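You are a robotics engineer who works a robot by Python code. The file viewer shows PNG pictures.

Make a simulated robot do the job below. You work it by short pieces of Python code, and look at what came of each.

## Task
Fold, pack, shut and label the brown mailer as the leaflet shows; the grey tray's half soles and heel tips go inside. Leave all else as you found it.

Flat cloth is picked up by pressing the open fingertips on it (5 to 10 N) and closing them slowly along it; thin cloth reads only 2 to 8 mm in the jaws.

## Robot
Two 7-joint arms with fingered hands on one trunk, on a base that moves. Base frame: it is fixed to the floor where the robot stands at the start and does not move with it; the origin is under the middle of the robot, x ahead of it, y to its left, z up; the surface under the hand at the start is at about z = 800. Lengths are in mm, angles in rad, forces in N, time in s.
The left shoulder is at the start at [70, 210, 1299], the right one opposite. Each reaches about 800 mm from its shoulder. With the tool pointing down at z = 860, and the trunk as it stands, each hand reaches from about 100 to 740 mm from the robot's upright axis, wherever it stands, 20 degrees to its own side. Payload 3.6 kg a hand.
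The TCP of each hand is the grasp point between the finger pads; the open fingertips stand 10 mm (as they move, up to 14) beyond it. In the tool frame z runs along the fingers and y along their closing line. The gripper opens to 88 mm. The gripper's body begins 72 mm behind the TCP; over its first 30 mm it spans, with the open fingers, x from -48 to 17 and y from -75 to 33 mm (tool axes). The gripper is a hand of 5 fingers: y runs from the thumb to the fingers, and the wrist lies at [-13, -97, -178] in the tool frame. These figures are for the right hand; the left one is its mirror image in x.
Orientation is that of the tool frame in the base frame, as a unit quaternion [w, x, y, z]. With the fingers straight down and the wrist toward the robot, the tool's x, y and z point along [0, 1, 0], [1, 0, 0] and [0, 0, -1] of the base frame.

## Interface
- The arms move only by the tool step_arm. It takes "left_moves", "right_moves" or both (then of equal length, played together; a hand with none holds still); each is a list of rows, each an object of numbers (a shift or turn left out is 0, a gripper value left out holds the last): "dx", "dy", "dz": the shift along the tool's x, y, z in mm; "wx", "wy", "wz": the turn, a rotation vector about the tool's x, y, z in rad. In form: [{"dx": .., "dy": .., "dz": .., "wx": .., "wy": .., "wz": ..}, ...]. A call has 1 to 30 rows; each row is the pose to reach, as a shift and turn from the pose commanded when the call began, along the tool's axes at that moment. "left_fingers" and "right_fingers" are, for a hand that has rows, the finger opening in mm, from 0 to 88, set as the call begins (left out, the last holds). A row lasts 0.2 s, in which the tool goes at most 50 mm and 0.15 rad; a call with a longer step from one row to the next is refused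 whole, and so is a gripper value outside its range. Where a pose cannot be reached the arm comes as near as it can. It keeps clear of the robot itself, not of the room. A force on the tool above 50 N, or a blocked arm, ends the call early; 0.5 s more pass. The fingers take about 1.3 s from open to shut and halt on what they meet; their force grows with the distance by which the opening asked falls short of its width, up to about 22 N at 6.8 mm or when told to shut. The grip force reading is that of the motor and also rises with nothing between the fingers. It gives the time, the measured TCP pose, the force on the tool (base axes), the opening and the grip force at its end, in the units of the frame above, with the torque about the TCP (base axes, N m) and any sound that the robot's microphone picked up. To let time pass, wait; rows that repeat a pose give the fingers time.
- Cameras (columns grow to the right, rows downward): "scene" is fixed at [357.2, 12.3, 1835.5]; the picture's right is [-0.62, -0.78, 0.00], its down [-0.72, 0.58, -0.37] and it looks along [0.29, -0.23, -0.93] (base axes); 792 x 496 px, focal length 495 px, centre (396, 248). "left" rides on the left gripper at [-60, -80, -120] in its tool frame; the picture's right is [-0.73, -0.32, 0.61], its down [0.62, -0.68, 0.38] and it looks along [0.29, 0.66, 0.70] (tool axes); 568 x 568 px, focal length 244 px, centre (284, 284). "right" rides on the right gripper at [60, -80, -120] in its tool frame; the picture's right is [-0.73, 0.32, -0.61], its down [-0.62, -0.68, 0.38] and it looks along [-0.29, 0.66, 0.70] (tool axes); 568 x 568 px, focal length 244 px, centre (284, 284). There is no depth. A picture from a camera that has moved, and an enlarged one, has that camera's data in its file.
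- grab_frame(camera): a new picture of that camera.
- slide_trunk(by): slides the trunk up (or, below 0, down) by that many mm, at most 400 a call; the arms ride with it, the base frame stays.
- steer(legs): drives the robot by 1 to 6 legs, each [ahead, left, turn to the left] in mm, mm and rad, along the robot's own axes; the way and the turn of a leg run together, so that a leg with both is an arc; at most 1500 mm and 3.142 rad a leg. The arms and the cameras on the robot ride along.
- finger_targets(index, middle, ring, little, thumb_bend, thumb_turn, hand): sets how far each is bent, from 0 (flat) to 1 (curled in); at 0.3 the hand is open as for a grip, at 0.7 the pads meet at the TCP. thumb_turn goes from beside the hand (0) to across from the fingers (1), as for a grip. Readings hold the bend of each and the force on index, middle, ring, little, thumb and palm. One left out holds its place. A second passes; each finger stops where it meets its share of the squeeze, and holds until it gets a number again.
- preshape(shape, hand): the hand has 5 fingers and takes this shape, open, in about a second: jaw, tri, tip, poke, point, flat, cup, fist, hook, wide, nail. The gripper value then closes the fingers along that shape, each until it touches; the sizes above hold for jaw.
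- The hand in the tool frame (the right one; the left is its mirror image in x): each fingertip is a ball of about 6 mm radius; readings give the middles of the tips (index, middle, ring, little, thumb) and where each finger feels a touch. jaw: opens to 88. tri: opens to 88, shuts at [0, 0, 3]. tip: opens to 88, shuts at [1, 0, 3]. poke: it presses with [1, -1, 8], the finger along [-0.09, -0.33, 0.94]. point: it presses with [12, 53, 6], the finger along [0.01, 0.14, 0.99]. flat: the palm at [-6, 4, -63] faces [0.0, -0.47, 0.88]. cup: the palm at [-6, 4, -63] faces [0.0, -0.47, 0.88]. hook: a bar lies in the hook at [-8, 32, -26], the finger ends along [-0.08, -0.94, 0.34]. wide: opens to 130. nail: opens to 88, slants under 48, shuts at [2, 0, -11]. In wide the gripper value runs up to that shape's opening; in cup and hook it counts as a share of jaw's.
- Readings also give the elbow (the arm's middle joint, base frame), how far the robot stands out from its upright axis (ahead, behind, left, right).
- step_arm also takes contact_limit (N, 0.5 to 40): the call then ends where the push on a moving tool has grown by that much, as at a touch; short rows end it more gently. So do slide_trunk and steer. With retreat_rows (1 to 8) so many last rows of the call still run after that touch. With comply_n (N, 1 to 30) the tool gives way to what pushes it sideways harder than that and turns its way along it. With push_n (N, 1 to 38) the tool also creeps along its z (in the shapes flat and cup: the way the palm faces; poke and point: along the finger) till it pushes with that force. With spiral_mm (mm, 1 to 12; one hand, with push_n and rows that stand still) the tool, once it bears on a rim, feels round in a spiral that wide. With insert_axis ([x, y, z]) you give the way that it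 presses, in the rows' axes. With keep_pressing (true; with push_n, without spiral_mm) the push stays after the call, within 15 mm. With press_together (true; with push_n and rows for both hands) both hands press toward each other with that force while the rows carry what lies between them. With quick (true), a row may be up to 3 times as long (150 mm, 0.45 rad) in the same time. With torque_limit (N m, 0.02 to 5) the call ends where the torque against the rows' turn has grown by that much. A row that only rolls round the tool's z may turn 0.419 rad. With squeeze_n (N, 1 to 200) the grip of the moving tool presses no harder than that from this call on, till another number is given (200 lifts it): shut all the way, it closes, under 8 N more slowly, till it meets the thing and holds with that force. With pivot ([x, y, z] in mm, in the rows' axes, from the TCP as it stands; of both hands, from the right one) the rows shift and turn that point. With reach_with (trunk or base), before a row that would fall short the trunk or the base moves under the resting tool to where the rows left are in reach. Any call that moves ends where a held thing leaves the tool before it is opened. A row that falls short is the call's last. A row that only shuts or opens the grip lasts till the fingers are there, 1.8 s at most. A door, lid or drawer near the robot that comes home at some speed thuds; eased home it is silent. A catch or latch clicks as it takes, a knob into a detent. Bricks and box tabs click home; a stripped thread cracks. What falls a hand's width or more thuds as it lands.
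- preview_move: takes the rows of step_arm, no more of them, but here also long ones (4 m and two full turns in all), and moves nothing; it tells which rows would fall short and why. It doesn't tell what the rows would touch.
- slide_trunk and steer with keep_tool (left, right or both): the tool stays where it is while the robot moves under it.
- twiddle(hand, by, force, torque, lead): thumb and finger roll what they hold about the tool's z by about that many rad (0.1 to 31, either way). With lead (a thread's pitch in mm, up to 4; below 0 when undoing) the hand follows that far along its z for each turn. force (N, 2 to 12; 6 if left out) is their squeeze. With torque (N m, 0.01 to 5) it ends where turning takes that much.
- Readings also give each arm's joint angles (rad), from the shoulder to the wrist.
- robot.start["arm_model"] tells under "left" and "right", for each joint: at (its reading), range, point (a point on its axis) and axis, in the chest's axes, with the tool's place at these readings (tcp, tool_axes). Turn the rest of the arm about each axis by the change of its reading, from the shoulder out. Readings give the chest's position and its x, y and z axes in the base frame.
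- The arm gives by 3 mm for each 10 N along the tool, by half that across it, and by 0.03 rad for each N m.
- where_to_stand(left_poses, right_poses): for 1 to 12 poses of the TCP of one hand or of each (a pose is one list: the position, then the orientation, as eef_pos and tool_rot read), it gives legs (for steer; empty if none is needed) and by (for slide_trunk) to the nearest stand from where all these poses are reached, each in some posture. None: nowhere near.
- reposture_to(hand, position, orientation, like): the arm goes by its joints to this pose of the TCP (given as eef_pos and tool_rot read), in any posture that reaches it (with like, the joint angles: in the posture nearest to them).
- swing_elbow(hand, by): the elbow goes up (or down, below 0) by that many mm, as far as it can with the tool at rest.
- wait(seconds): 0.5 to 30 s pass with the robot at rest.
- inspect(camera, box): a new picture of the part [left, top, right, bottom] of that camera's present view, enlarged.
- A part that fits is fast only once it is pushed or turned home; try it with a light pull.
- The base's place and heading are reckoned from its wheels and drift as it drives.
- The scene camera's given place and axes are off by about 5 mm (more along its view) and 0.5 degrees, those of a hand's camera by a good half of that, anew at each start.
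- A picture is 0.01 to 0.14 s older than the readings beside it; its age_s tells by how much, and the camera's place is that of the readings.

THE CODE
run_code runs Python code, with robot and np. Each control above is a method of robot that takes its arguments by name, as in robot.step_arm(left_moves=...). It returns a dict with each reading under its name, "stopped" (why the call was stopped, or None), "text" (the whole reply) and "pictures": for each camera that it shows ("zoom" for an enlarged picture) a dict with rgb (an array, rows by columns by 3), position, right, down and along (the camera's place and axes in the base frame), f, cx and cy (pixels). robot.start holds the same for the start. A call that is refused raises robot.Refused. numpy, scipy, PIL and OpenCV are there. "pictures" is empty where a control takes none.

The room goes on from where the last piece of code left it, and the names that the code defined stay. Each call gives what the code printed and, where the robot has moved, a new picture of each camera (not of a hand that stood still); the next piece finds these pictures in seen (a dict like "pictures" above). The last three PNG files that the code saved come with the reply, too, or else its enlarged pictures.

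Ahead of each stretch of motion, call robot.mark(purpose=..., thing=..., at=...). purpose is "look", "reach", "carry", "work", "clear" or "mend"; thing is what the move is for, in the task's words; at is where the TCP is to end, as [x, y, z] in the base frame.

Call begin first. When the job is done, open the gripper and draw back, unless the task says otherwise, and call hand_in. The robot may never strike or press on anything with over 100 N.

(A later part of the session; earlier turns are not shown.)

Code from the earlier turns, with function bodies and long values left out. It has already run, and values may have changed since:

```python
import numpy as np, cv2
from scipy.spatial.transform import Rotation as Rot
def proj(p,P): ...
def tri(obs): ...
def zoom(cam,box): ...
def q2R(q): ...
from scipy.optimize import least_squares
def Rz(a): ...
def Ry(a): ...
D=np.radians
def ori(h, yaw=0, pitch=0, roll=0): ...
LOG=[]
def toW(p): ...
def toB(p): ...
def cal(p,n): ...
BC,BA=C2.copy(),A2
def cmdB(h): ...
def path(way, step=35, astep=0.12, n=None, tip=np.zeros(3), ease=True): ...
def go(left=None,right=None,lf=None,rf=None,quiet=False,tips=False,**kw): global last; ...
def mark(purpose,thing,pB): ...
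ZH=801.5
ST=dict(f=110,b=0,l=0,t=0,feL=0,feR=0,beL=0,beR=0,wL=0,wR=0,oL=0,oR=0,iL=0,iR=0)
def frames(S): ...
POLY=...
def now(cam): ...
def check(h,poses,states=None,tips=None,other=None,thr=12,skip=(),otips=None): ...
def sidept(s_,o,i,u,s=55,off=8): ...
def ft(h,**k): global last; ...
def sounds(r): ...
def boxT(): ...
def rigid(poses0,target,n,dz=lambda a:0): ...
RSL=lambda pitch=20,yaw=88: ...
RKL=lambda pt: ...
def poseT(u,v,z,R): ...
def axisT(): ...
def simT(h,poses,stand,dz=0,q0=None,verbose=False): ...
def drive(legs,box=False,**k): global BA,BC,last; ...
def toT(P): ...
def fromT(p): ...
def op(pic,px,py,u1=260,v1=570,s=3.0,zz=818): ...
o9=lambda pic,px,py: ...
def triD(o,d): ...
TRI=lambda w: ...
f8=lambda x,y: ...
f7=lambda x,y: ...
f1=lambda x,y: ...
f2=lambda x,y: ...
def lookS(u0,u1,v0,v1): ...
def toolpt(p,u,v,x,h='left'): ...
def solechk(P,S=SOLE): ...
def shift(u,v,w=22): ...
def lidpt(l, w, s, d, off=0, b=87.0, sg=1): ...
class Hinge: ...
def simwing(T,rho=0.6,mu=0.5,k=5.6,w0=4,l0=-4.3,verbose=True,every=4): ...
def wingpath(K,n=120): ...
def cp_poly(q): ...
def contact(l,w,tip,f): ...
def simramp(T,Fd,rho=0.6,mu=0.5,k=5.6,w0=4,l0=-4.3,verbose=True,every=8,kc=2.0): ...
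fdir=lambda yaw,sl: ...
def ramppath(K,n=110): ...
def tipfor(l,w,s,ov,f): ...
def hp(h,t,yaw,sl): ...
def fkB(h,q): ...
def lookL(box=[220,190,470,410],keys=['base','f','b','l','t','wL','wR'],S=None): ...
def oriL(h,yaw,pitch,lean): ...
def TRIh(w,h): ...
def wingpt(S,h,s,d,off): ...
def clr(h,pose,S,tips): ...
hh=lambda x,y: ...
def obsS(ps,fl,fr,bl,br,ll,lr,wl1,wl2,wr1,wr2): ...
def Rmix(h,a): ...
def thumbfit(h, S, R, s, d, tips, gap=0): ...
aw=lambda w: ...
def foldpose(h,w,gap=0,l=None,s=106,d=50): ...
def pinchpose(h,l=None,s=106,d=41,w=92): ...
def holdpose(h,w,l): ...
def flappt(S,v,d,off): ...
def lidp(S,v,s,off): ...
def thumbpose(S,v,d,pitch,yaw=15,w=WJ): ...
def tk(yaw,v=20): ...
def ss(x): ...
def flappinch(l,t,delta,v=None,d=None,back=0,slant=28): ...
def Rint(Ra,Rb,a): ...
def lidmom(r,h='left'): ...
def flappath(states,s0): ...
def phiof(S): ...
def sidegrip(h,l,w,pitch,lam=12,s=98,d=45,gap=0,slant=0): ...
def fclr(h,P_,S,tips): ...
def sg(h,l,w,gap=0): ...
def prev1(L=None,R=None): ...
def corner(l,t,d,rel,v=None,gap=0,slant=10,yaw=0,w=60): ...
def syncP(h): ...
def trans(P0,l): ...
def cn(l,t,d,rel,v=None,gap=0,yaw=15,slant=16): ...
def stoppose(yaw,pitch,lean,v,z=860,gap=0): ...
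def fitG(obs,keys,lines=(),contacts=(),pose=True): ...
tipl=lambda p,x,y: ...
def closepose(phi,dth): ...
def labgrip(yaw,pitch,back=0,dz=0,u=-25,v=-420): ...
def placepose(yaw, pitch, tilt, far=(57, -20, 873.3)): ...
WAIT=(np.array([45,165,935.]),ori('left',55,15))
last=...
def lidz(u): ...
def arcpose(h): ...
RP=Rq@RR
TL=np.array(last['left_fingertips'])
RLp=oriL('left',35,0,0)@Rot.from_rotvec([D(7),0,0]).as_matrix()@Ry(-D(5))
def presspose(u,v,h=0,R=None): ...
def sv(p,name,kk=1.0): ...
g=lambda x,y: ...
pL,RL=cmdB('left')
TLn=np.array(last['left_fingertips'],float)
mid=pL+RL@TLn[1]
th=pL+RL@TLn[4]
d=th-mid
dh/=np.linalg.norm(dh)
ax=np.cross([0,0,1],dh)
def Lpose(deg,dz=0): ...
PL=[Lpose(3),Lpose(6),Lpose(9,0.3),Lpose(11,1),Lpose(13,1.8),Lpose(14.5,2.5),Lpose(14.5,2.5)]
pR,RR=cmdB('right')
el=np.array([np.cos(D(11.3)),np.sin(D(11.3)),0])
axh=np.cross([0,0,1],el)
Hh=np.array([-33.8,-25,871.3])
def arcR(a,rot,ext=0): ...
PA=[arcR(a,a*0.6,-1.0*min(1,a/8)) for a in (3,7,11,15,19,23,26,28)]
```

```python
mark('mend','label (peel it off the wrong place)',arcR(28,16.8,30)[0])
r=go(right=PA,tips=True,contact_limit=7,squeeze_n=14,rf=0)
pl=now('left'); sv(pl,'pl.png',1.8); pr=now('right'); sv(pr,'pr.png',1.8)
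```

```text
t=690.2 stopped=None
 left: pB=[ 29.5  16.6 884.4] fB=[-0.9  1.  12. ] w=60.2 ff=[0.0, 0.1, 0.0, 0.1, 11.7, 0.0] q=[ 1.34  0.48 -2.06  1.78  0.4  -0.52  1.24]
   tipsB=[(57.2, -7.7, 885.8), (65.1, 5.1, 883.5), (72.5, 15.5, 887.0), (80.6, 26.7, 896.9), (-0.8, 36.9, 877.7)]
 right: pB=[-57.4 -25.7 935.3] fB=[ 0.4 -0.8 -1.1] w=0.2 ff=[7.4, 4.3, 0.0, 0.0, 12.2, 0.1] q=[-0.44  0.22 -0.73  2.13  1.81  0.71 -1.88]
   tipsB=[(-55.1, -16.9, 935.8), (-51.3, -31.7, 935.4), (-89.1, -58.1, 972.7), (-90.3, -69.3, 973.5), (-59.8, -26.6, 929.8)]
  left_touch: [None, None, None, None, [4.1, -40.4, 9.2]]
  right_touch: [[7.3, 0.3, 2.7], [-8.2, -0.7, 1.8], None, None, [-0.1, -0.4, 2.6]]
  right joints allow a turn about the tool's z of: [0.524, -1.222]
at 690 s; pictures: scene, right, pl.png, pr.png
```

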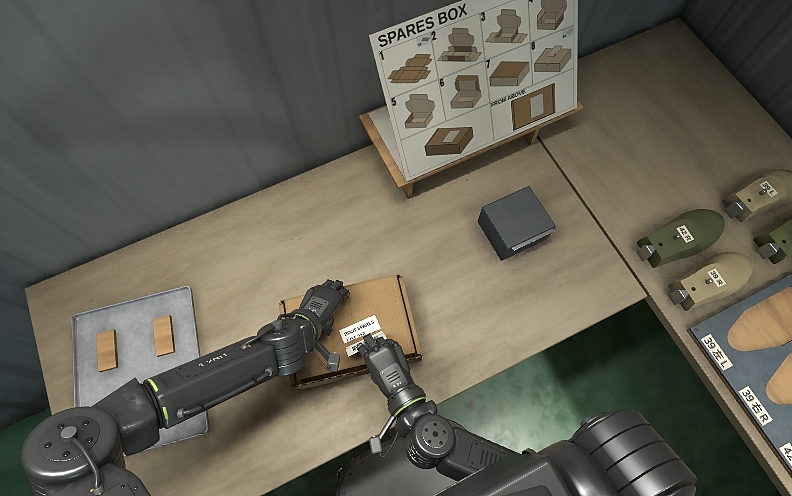

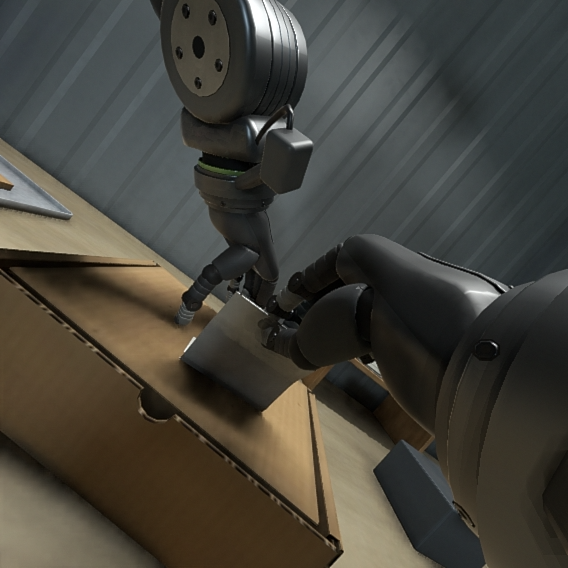

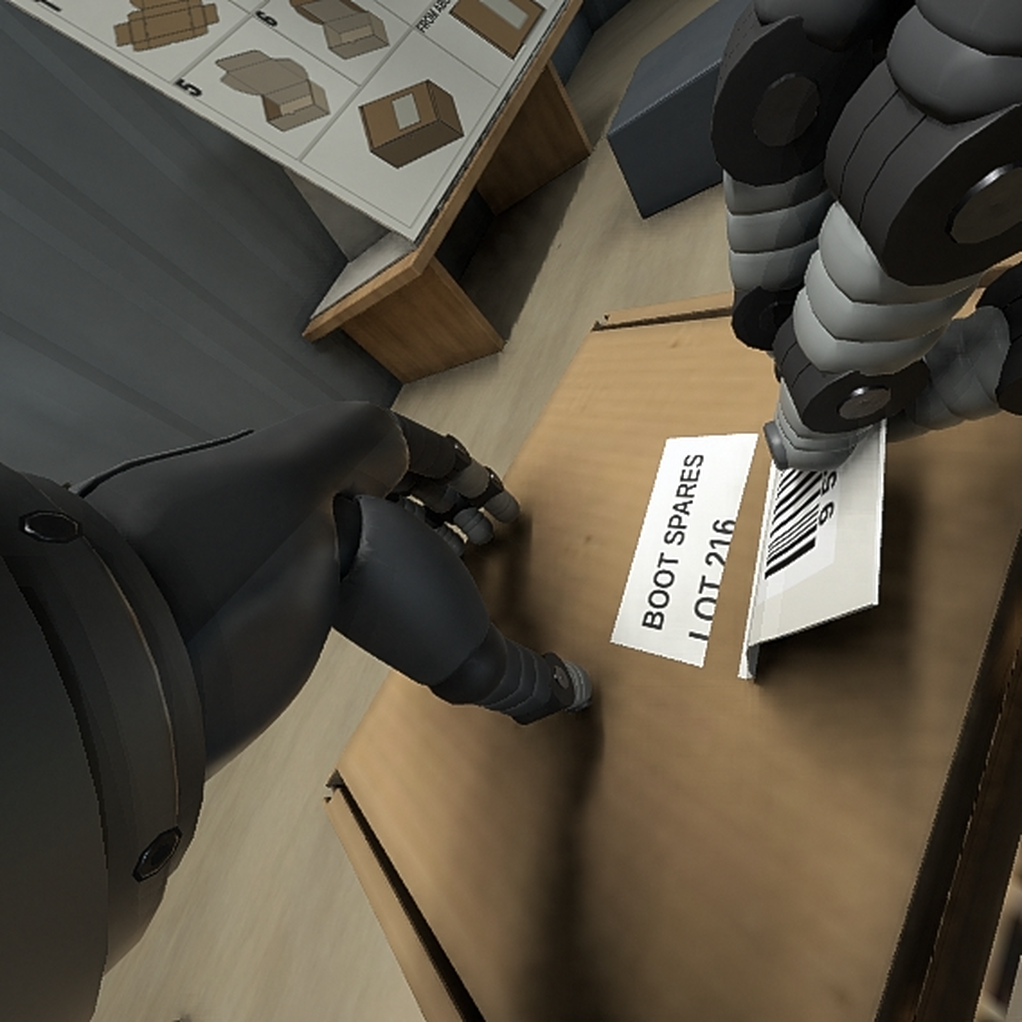

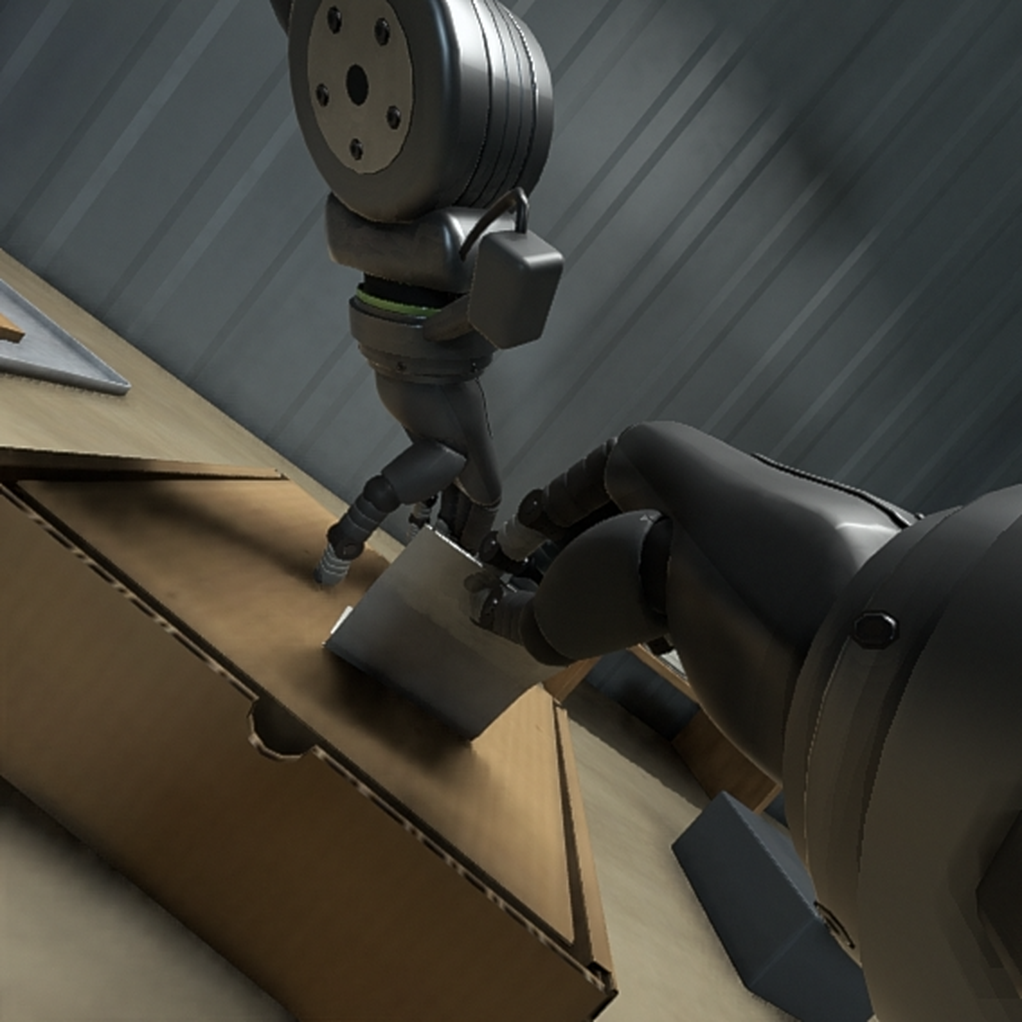

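```python
PB=[arcR(28,16.8,e) for e in(0,1,2,3,4,5,6,7,8,10,12,15,18,21,24)]
r=go(right=PB,tips=True,contact_limit=7)
pl=now('left'); sv(pl,'pl.png',1.8); pr=now('right'); sv(pr,'pr.png',1.8)
```

```text
t=693.6 stopped=None
 left: pB=[ 30.3  17.7 883.7] fB=[-1.6  0.5 11.4] w=59.9 ff=[0.1, 0.0, 0.0, 0.0, 11.2, 0.0] q=[ 1.34  0.48 -2.06  1.78  0.4  -0.52  1.24]
   tipsB=[(57.9, -6.6, 885.1), (65.9, 6.3, 882.8), (73.3, 16.7, 886.3), (81.4, 27.8, 896.2), (-0.0, 38.0, 877.0)]
 right: pB=[-65.2 -27.4 959.2] fB=[0.1 0.6 1. ] w=0.2 ff=[6.7, 5.6, 0.0, 0.1, 12.3, 0.1] q=[-0.46  0.22 -0.75  2.22  1.86  0.74 -1.99]
   tipsB=[(-62.8, -20.5, 958.9), (-59.1, -33.4, 959.3), (-97.0, -59.8, 996.5), (-98.2, -71.0, 997.4), (-67.3, -28.2, 954.6)]
  left_touch: [None, None, None, None, [3.7, -40.1, 9.1]]
  right_touch: [[6.4, -0.7, 2.0], [-8.1, -0.4, 2.0], None, None, [-1.1, -0.8, 2.3]]
  right joints allow a turn about the tool's z of: [0.524, -1.047]
at 694 s; pictures: scene, right, pl.png, pr.png
```

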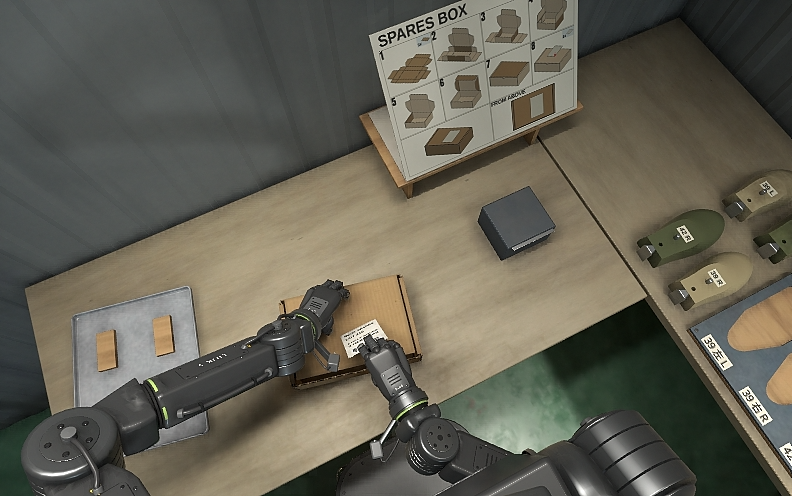

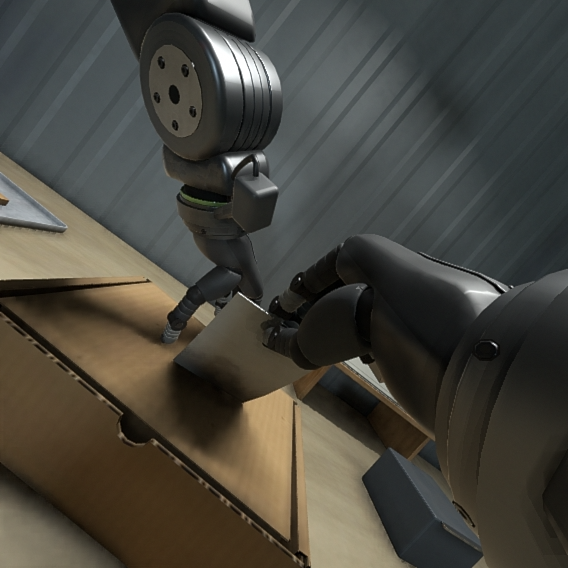

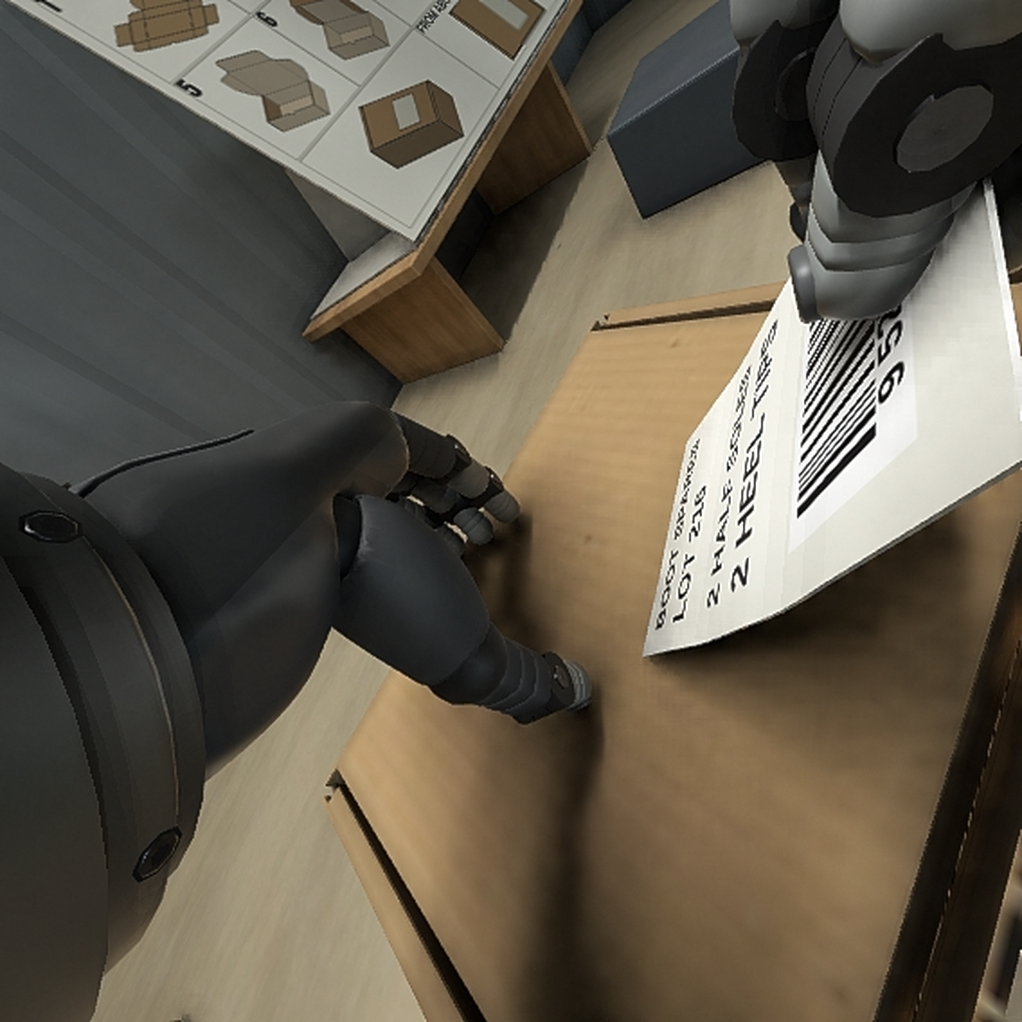

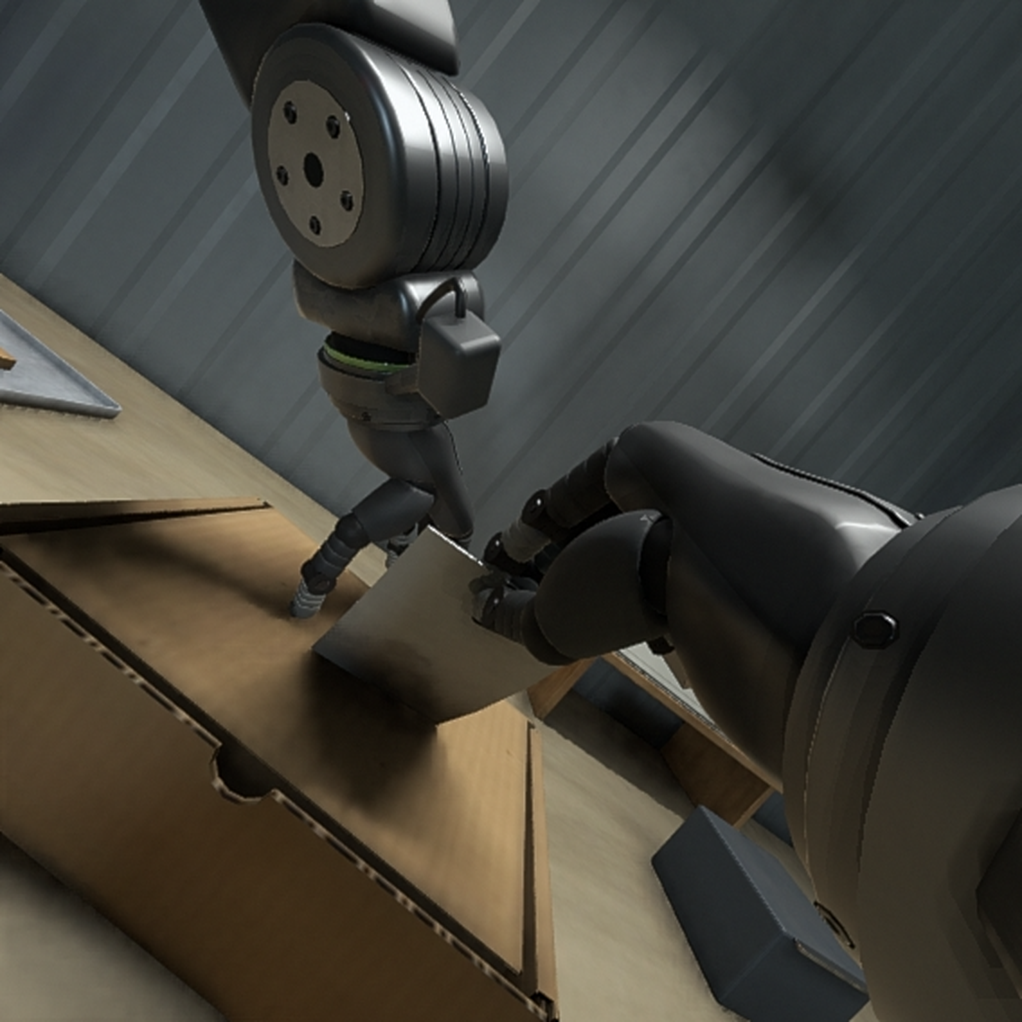

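```python
zs=cal(zoom('scene',[260,240,440,400]),'scene'); sv(zs,'zs.png',1.8)
zr=cal(zoom('right',[150,270,350,430]),'right'); sv(zr,'zr.png',1.8)
zl=cal(zoom('left',[330,200,470,390]),'left'); sv(zl,'zl.png',1.8)
```

```text
at 694 s; pictures: zs.png, zr.png, zl.png
```

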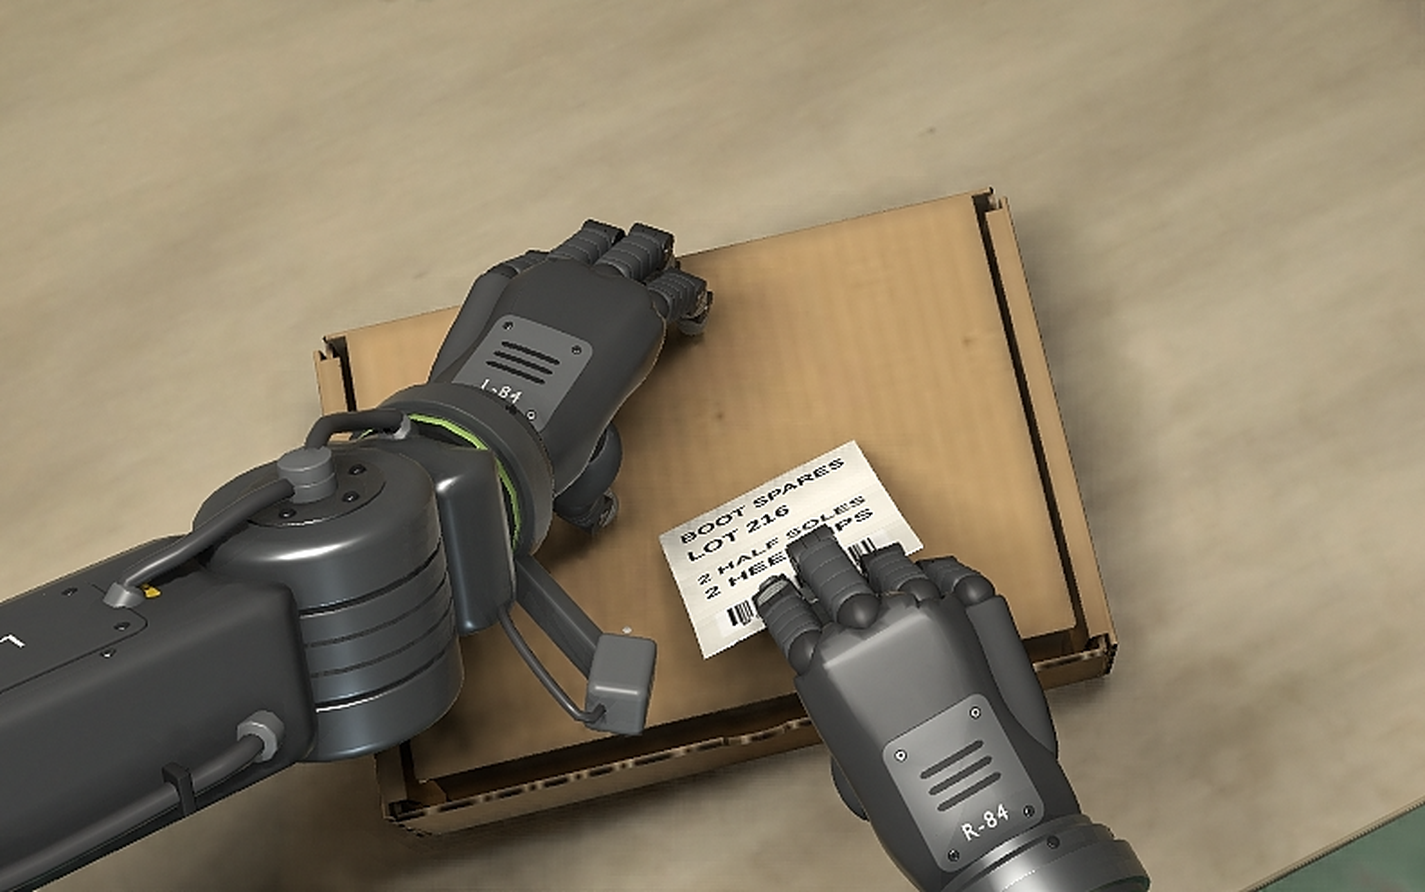

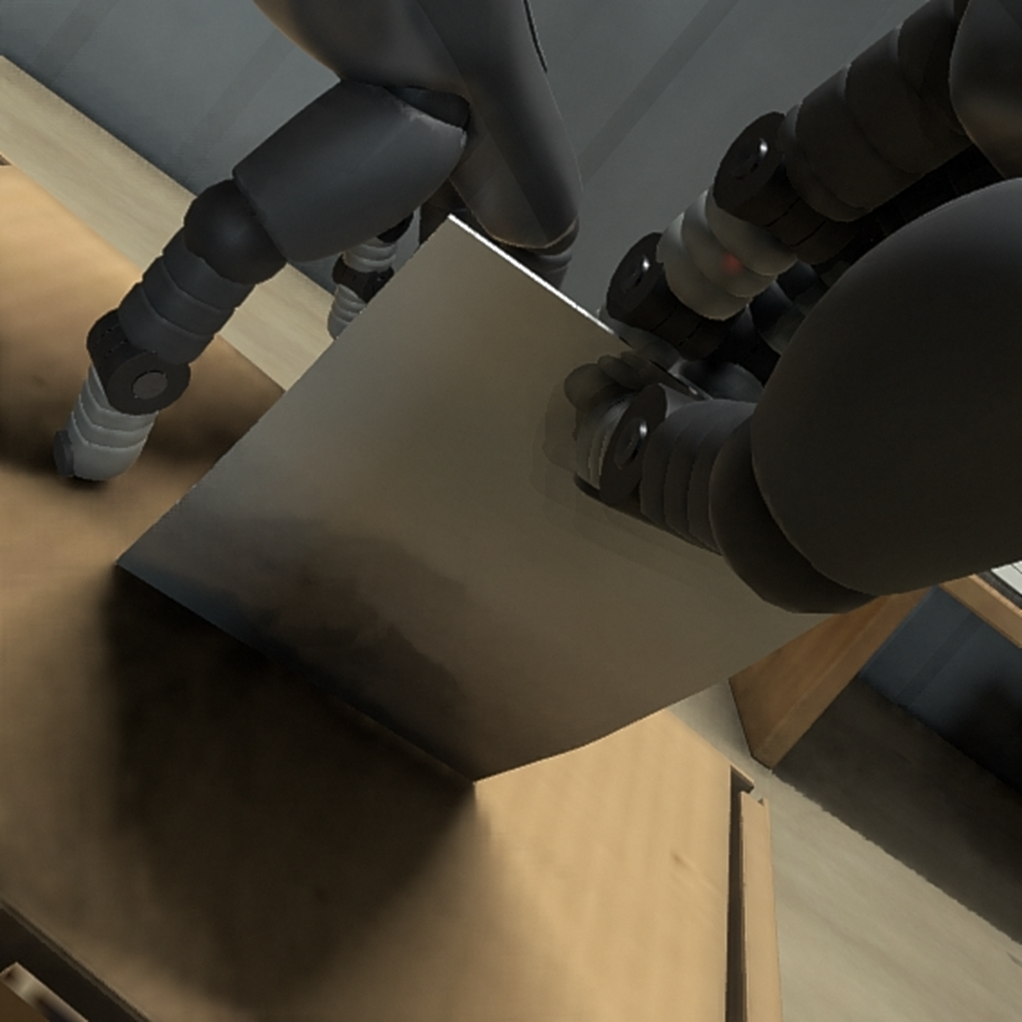

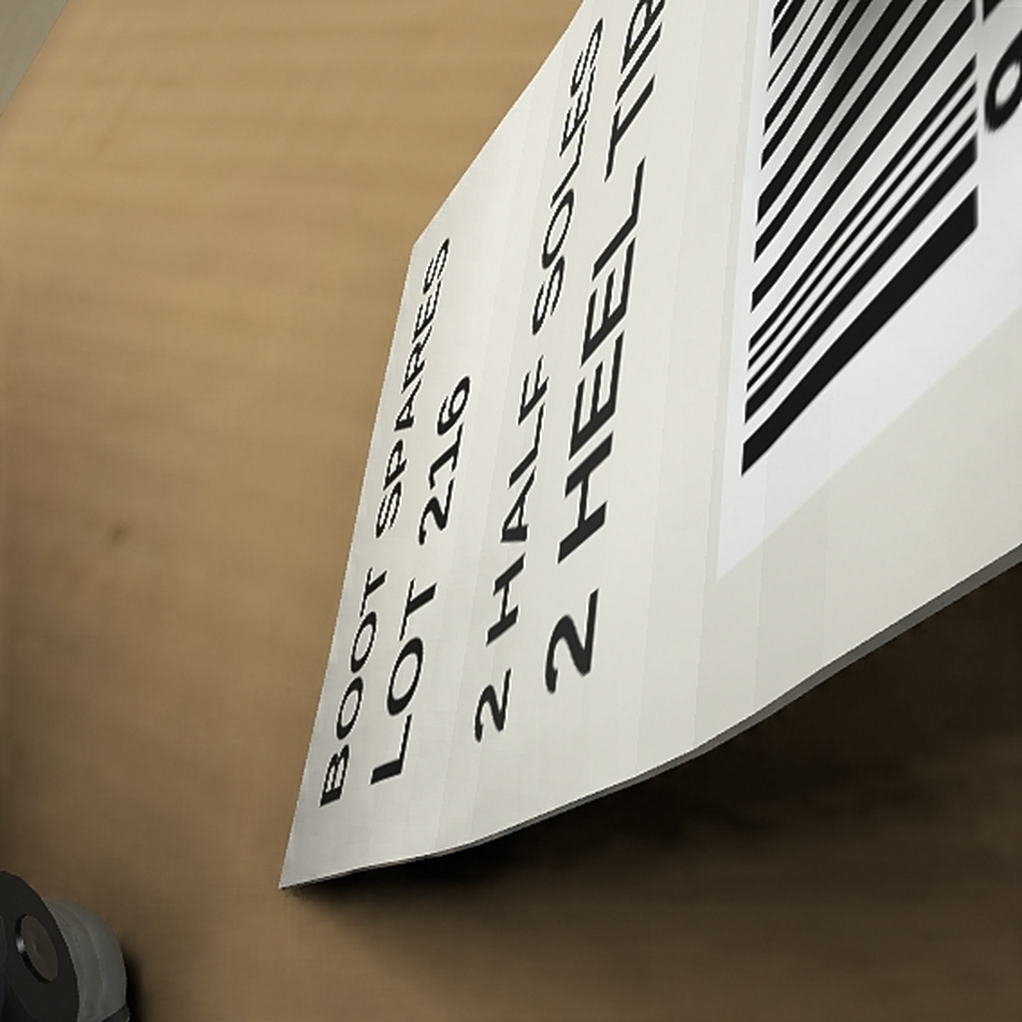

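```python
C={}
for nm,o in {'BL':[(zs,659,537),(zr,117,565),(zl,279,887)],'BR':[(zs,854,441),(zr,474,782),(zl,414,245)],'NL':[(zs,704,659),(zr,450,216)]}.items():
    X,e=tri([(p,*g(a,b)) for p,a,b in o]); C[nm]=toB(X); print(nm,C[nm].round(1),np.round(e,1))
    for i,j in((0,1),(0,2),(1,2)):
        if j<len(o):
            X,e=tri([(p,*g(a,b)) for p,a,b in (o[i],o[j])]); print('   ',i,j,toB(X).round(1))
d=C['BL']-C['BR']; print(np.linalg.norm(d),np.degrees(np.arctan2(-d[0],d[1])),np.linalg.norm(C['NL']-C['BL']))
pR,RR=cmdB('right'); print(pR,toB(last['right_eef_pos']))
obs=[(zs,g(418,782),'l',(311.7,115,-1.5)),(zs,g(1075,627),'l',(311.7,-115,-1.5)),(zs,g(993,188),'b',(152.2,-122.7,0)),(zs,g(323,337),'b',(152.2,122.7,0))]
for p,uv,pan,pt in obs:
    X=toW((frames(ST)[pan]@np.array([pt[0],pt[1],ZH+pt[2],1]))[:3]); print(pan,(np.array(uv)-proj(p,X))*((X-p['position'])@p['along'])/p['f'])
```

```text
BL [-15.5  20.  872. ] [0.3 0.2 0.5]
    0 1 [-15.3  20.2 871.8]
    0 2 [-15.7  19.9 872.6]
    1 2 [-15.8  19.8 872.2]
BR [  2.2 -52.9 873.6] [0.3 0.9 0.7]
    0 1 [  2.7 -52.7 872.9]
    0 2 [  2.  -53.2 874.2]
    1 2 [  1.3 -52.5 874.2]
NL [-77.    6.8 966. ] [0.1 0.1]
    0 1 [-77.    6.8 966. ]
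75.00573755757604 13.611734736954405 113.14155753687498
[-64.275 -27.676 959.618] [-65.197 -27.38  959.2  ]
l [0.164 1.816]
l [-0.878  0.957]
b [-0.829 -0.627]
b [-1.948  0.604]
at 694 s; pictures: none, as the robot has not moved
```

```python
def yp(R,h):
    f=lambda x:Rot.from_matrix(ori(h,*x).T@R).as_rotvec()
    s=least_squares(f,[20,30,0]); return s.x.round(1)
print('RLp',yp(RLp,'left'),'RP',yp(RP,'right'),'now',yp(RR,'right'),'left now',yp(cmdB('left')[1],'left'))
print('TL',np.array(TL)); print(np.array(last['left_fingertips']))
p_,R_=presspose(39,-20); print([(p_+R_@t).round(1) for t in np.array(TL)])
print(WAIT[0],yp(WAIT[1],'left'))
for t in LOG[-16:]: print(t[:60].replace('\n',' '))
```

```text
RLp [42.9 -6.7  9.8] RP [ 3.  64.5 11.5] now [17.2 43.3  1.7] left now [37.6  7.4  5.5]
TL [[ -4.8  36.4   2.7]
 [  8.3  35.9   2.7]
 [ 23.7  37.2   1.7]
 [ 36.   38.1 -10.9]
 [  0.4 -37.    2.8]]
[[ -4.8  36.4   2.7]
 [ 10.4  35.7   4. ]
 [ 22.9  36.5  -0.3]
 [ 36.   38.1 -10.9]
 [  0.4 -37.    2.8]]
[array([ 32. , -31.1, 880.2]), array([ 39. , -20. , 879.1]), array([ 48.9,  -8.1, 878.6]), array([ 58.4,   1.5, 889.9]), array([-24.7,  15. , 888.6])]
[ 45. 165. 935.] [55. 15.  0.]
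t: 659.6 left_eef_pos: [721.3, 93.7, 935.3] left_tool_rot: [
t: 662.3 left_eef_pos: [721.3, 93.5, 935.3] left_tool_rot: [
t: 663.7 left_eef_pos: [721.2, 93.6, 935.3] left_tool_rot: [
t: 665.7 left_eef_pos: [721.6, 93.3, 935.6] left_tool_rot: [
t: 671.0 left_eef_pos: [721.8, 95.1, 935.5] left_tool_rot: [
t: 672.6 left_eef_pos: [721.7, 95.3, 935.6] left_tool_rot: [
t: 675.6 left_eef_pos: [628.0, -37.5, 897.7] left_tool_rot: 
t: 677.2 left_eef_pos: [630.8, -36.8, 888.4] left_tool_rot: 
t: 680.0 left_eef_pos: [626.5, -37.1, 888.2] left_tool_rot: 
t: 681.4 left_eef_pos: [628.3, -36.6, 889.2] left_tool_rot: 
t: 682.4 left_eef_pos: [628.2, -36.9, 889.6] left_tool_rot: 
t: 684.0 left_eef_pos: [628.2, -36.6, 889.4] left_tool_rot: 
t: 686.4 left_eef_pos: [628.7, -36.5, 889.3] left_tool_rot: 
t: 688.1 left_eef_pos: [627.4, -36.1, 884.5] left_tool_rot: 
t: 690.2 left_eef_pos: [627.3, -35.8, 884.4] left_tool_rot: 
t: 693.6 left_eef_pos: [628.5, -35.1, 883.7] left_tool_rot:
at 694 s; pictures: none, as the robot has not moved
```

```python
ew=C['BL']-C['BR']; ew/=np.linalg.norm(ew)
# use both the far edge and the side edge for the label's frame
elv=C['BL']-C['NL']; elv/=np.linalg.norm(elv); ew=ew-0.5*(ew@elv)*elv; ew/=np.linalg.norm(ew)
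axq=np.cross(ew,[0,1,0]); Rq=Rot.from_rotvec(axq/np.linalg.norm(axq)*np.arcsin(np.linalg.norm(axq))).as_matrix()
pm=toB(last['right_eef_pos']); Rm=Rz(-BA)@q2R(last['right_tool_rot'])
R1=Rq@Rm; slope=np.degrees(np.arcsin(-R1[2,2])); RP=Ry(-D(slope-27))@R1
print('slope',slope,'RP',yp(RP,'right'),np.degrees(np.arcsin(-RP[2,2])))
rel0=Rq@((C['BL']+C['BR'])/2-pm); print('rel now',rel0.round(1),np.linalg.norm(rel0))
rel=np.array([105*np.cos(D(45)),rel0[1],-105*np.sin(D(45))])
FAR=np.array([57.7,-20,lidz(57.7)])
H2=FAR-rel+[0,0,10]; print('H2',H2)
TL=np.array(last['left_fingertips'],float); TL[1]=[8.8,35.9,3.0]; TL[2]=[23.5,37,1.2]
best=None
for pit in(-8,-4,0):
  for rol in(0,4,8,12):
    R=ori('left',60,pit,rol); p_,_=presspose(39,-20,0,R); print(pit,rol,[tuple((p_+R@t).round(0)) for t in TL])
```

```text
slope 46.226739443350276 RP [ 3.5 62.9  1.7] 27.081364880277594
rel now [ 59.7  -1.5 -86.3] 104.93313761136517
H2 [-16.546 -18.499 957.337]
-8 0 [(np.float64(27.0), np.float64(-27.0), np.float64(879.0)), (np.float64(39.0), np.float64(-20.0), np.float64(879.0)), (np.float64(52.0), np.float64(-14.0), np.float64(881.0)), (np.float64(65.0), np.float64(-10.0), np.float64(893.0)), (np.float64(-4.0), np.float64(38.0), np.float64(889.0))]
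-8 4 [(np.float64(28.0), np.float64(-28.0), np.float64(880.0)), (np.float64(39.0), np.float64(-20.0), np.float64(879.0)), (np.float64(52.0), np.float64(-13.0), np.float64(880.0)), (np.float64(64.0), np.float64(-8.0), np.float64(892.0)), (np.float64(-8.0), np.float64(36.0), np.float64(890.0))]
-8 8 [(np.float64(28.0), np.float64(-29.0), np.float64(880.0)), (np.float64(39.0), np.float64(-20.0), np.float64(879.0)), (np.float64(52.0), np.float64(-12.0), np.float64(880.0)), (np.float64(64.0), np.float64(-6.0), np.float64(891.0)), (np.float64(-11.0), np.float64(33.0), np.float64(890.0))]
-8 12 [(np.float64(29.0), np.float64(-29.0), np.float64(881.0)), (np.float64(39.0), np.float64(-20.0), np.float64(879.0)), (np.float64(51.0), np.float64(-11.0), np.float64(879.0)), (np.float64(63.0), np.float64(-5.0), np.float64(890.0)), (np.float64(-13.0), np.float64(30.0), np.float64(891.0))]
-4 0 [(np.float64(27.0), np.float64(-27.0), np.float64(879.0)), (np.float64(39.0), np.float64(-20.0), np.float64(879.0)), (np.float64(52.0), np.float64(-14.0), np.float64(881.0)), (np.float64(64.0), np.float64(-9.0), np.float64(893.0)), (np.float64(-5.0), np.float64(39.0), np.float64(884.0))]
-4 4 [(np.float64(28.0), np.float64(-28.0), np.float64(880.0)), (np.float64(39.0), np.float64(-20.0), np.float64(879.0)), (np.float64(52.0), np.float64(-13.0), np.float64(880.0)), (np.float64(64.0), np.float64(-7.0), np.float64(892.0)), (np.float64(-8.0), np.float64(36.0), np.float64(885.0))]
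-4 8 [(np.float64(28.0), np.float64(-29.0), np.float64(880.0)), (np.float64(39.0), np.float64(-20.0), np.float64(879.0)), (np.float64(52.0), np.float64(-12.0), np.float64(880.0)), (np.float64(64.0), np.float64(-6.0), np.float64(891.0)), (np.float64(-11.0), np.float64(34.0), np.float64(885.0))]
-4 12 [(np.float64(29.0), np.float64(-29.0), np.float64(881.0)), (np.float64(39.0), np.float64(-20.0), np.float64(879.0)), (np.float64(51.0), np.float64(-11.0), np.float64(879.0)), (np.float64(63.0), np.float64(-4.0), np.float64(890.0)), (np.float64(-14.0), np.float64(31.0), np.float64(886.0))]
0 0 [(np.float64(27.0), np.float64(-27.0), np.float64(879.0)), (np.float64(39.0), np.float64(-20.0), np.float64(879.0)), (np.float64(52.0), np.float64(-14.0), np.float64(881.0)), (np.float64(64.0), np.float64(-8.0), np.float64(893.0)), (np.float64(-5.0), np.float64(39.0), np.float64(879.0))]
0 4 [(np.float64(28.0), np.float64(-28.0), np.float64(880.0)), (np.float64(39.0), np.float64(-20.0), np.float64(879.0)), (np.float64(52.0), np.float64(-13.0), np.float64(880.0)), (np.float64(63.0), np.float64(-7.0), np.float64(892.0)), (np.float64(-8.0), np.float64(36.0), np.float64(880.0))]
0 8 [(np.float64(28.0), np.float64(-28.0), np.float64(881.0)), (np.float64(39.0), np.float64(-20.0), np.float64(879.0)), (np.float64(52.0), np.float64(-12.0), np.float64(880.0)), (np.float64(63.0), np.float64(-5.0), np.float64(891.0)), (np.float64(-11.0), np.float64(34.0), np.float64(880.0))]
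0 12 [(np.float64(29.0), np.float64(-29.0), np.float64(881.0)), (np.float64(39.0), np.float64(-20.0), np.float64(879.0)), (np.float64(51.0), np.float64(-11.0), np.float64(879.0)), (np.float64(63.0), np.float64(-3.0), np.float64(889.0)), (np.float64(-14.0), np.float64(31.0), np.float64(881.0))]
at 694 s; pictures: none, as the robot has not moved
```

```python
RLp=ori('left',60,-6,3)
WL=presspose(39,58,22)
cL=cmdB('left'); cR=cmdB('right')
PLw=path([cL,(cL[0]+[0,6,18],Rint(cL[1],RLp,0.1)),(cL[0]*0.5+WL[0]*0.5+[0,0,14],Rint(cL[1],RLp,0.55)),WL],step=14,astep=0.07)
print(len(PLw))
n=len(PLw)+4
PRw=path([cR,(cR[0]+[2,0,12],Rint(cR[1],RP,0.1)),(0.6*cR[0]+0.4*H2+[0,0,14],Rint(cR[1],RP,0.55)),(H2,RP)],n=n-2)
PRw=[cR,cR][:0]+PRw
PLw2=PLw+[PLw[-1]]*(len(PRw)-len(PLw))
sk=[k_ for k_ in POLY if k_ not in('l','f','oL','oR')]
check('right',PRw,thr=45,skip=sk,other=PLw2)
check('left',PLw2,thr=45,skip=sk,other=PRw)
print(prev1(PLw2,PRw))
# far edge height along the way (rigid estimate)
relT=Rm.T@((C['BL']+C['BR'])/2-pm)
for (p,R),(pl_,Rl_) in zip(PRw,PLw2):
    sl=np.degrees(np.arcsin(-R[2,2])); ch=55.3-(46.2-sl)*(55.3-45)/19.2
    print(p.round(0),'far',round(p[0]+105*np.cos(D(ch))),round(p[2]-105*np.sin(D(ch)),1),' Lindex',(pl_+Rl_@TL[0]).round(0),'Lthumb',(pl_+Rl_@TL[4]).round(0))
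```

```text
10
right 12 rows: {'other hand': (30.1, 0, 'index')}
left 12 rows: {'l': (4.3, 0, 'thumb tip'), 'oL': (29.6, 11, 'thumb tip'), 'other hand': (30.1, 0, 'cam')}
every row is in reach
[-63. -28. 969.] far -3 883.3  Lindex [ 57.  -6. 892.] Lthumb [ -0.  39. 883.]
[-61. -28. 972.] far 0 886.8  Lindex [ 57.  -3. 900.] Lthumb [  0.  43. 891.]
[-59. -27. 972.] far 4 888.1  Lindex [ 55.   1. 903.] Lthumb [  0.  50. 896.]
[-56. -27. 972.] far 9 889.4  Lindex [ 51.   7. 905.] Lthumb [ -1.  59. 901.]
[-52. -26. 973.] far 14 890.7  Lindex [ 46.  14. 906.] Lthumb [ -3.  69. 904.]
[-48. -25. 973.] far 20 891.9  Lindex [ 42.  21. 906.] Lthumb [ -4.  79. 906.]
[-43. -24. 972.] far 26 892.9  Lindex [ 38.  29. 904.] Lthumb [ -5.  89. 907.]
[-38. -23. 971.] far 32 892.4  Lindex [ 34.  37. 903.] Lthumb [ -6.  98. 908.]
[-32. -21. 968.] far 39 890.6  Lindex [ 31.  44. 903.] Lthumb [ -6. 107. 909.]
[-27. -20. 964.] far 46 888.1  Lindex [ 28.  50. 902.] Lthumb [ -7. 115. 909.]
[-21. -19. 961.] far 52 885.5  Lindex [ 28.  50. 902.] Lthumb [ -7. 115. 909.]
[-17. -18. 957.] far 58 883.0  Lindex [ 28.  50. 902.] Lthumb [ -7. 115. 909.]
at 694 s; pictures: scene
```

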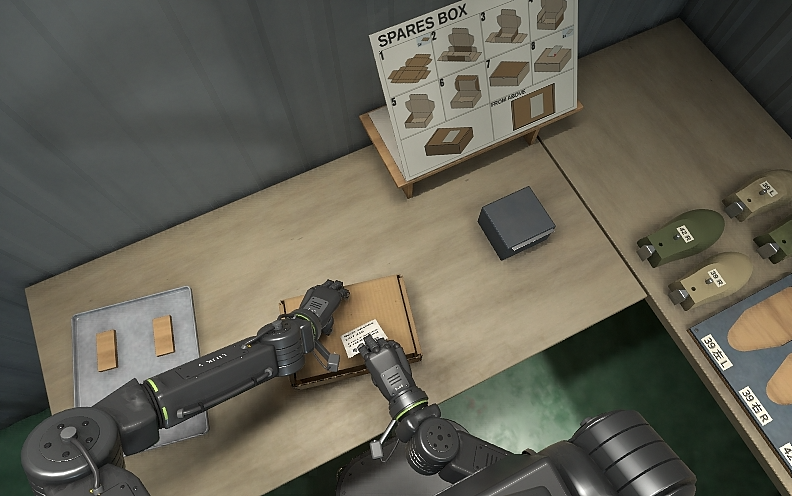

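```python
PRw=[(cR[0]+[0.5,0,4],cR[1]),(cR[0]+[1,0,8],cR[1])]+PRw
mark('mend','label (carry it over its place on the lid)',H2)
r=go(left=PLw,right=PRw,tips=True,contact_limit=None) if False else go(left=PLw,right=PRw,tips=True)
zs=cal(zoom('scene',[260,240,440,400]),'scene'); sv(zs,'zs.png',1.8)
pl=now('left'); sv(pl,'pl.png',1.8); pr=now('right'); sv(pr,'pr.png',1.8)
```

```text
t=698.3 stopped=None
 left: pB=[ 14.3  82.9 907.7] fB=[-0.4  0.3 -0.1] w=62.6 ff=[0.0, 0.1, 0.0, 0.0, 0.0, 0.0] q=[ 1.14  0.66 -1.6   1.73  1.3  -0.82 -0.17]
   tipsB=[(29.4, 49.9, 901.2), (41.7, 58.7, 899.5), (53.0, 64.5, 903.3), (65.8, 69.3, 913.2), (-5.2, 114.4, 909.0)]
 right: pB=[-17.2 -18.8 957.8] fB=[ 0.8 -0.2 -0.4] w=0.2 ff=[5.8, 6.5, 0.2, 0.1, 12.5, 0.1] q=[-0.26  0.13 -0.82  1.84  1.26  1.01 -1.43]
   tipsB=[(-13.3, -12.6, 958.9), (-12.3, -25.5, 958.9), (-65.8, -43.2, 979.9), (-69.7, -53.8, 979.3), (-18.0, -18.5, 951.9)]
  right_touch: [[5.5, -0.5, 3.0], [-5.7, -0.5, 1.9], None, None, [-0.4, -1.0, 2.4]]
  left joints allow a turn about the tool's z of: [1.571, -2.793]
  right joints allow a turn about the tool's z of: [0.698, -1.745]
at 698 s; pictures: scene, right, left, zs.png, pl.png, pr.png
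```

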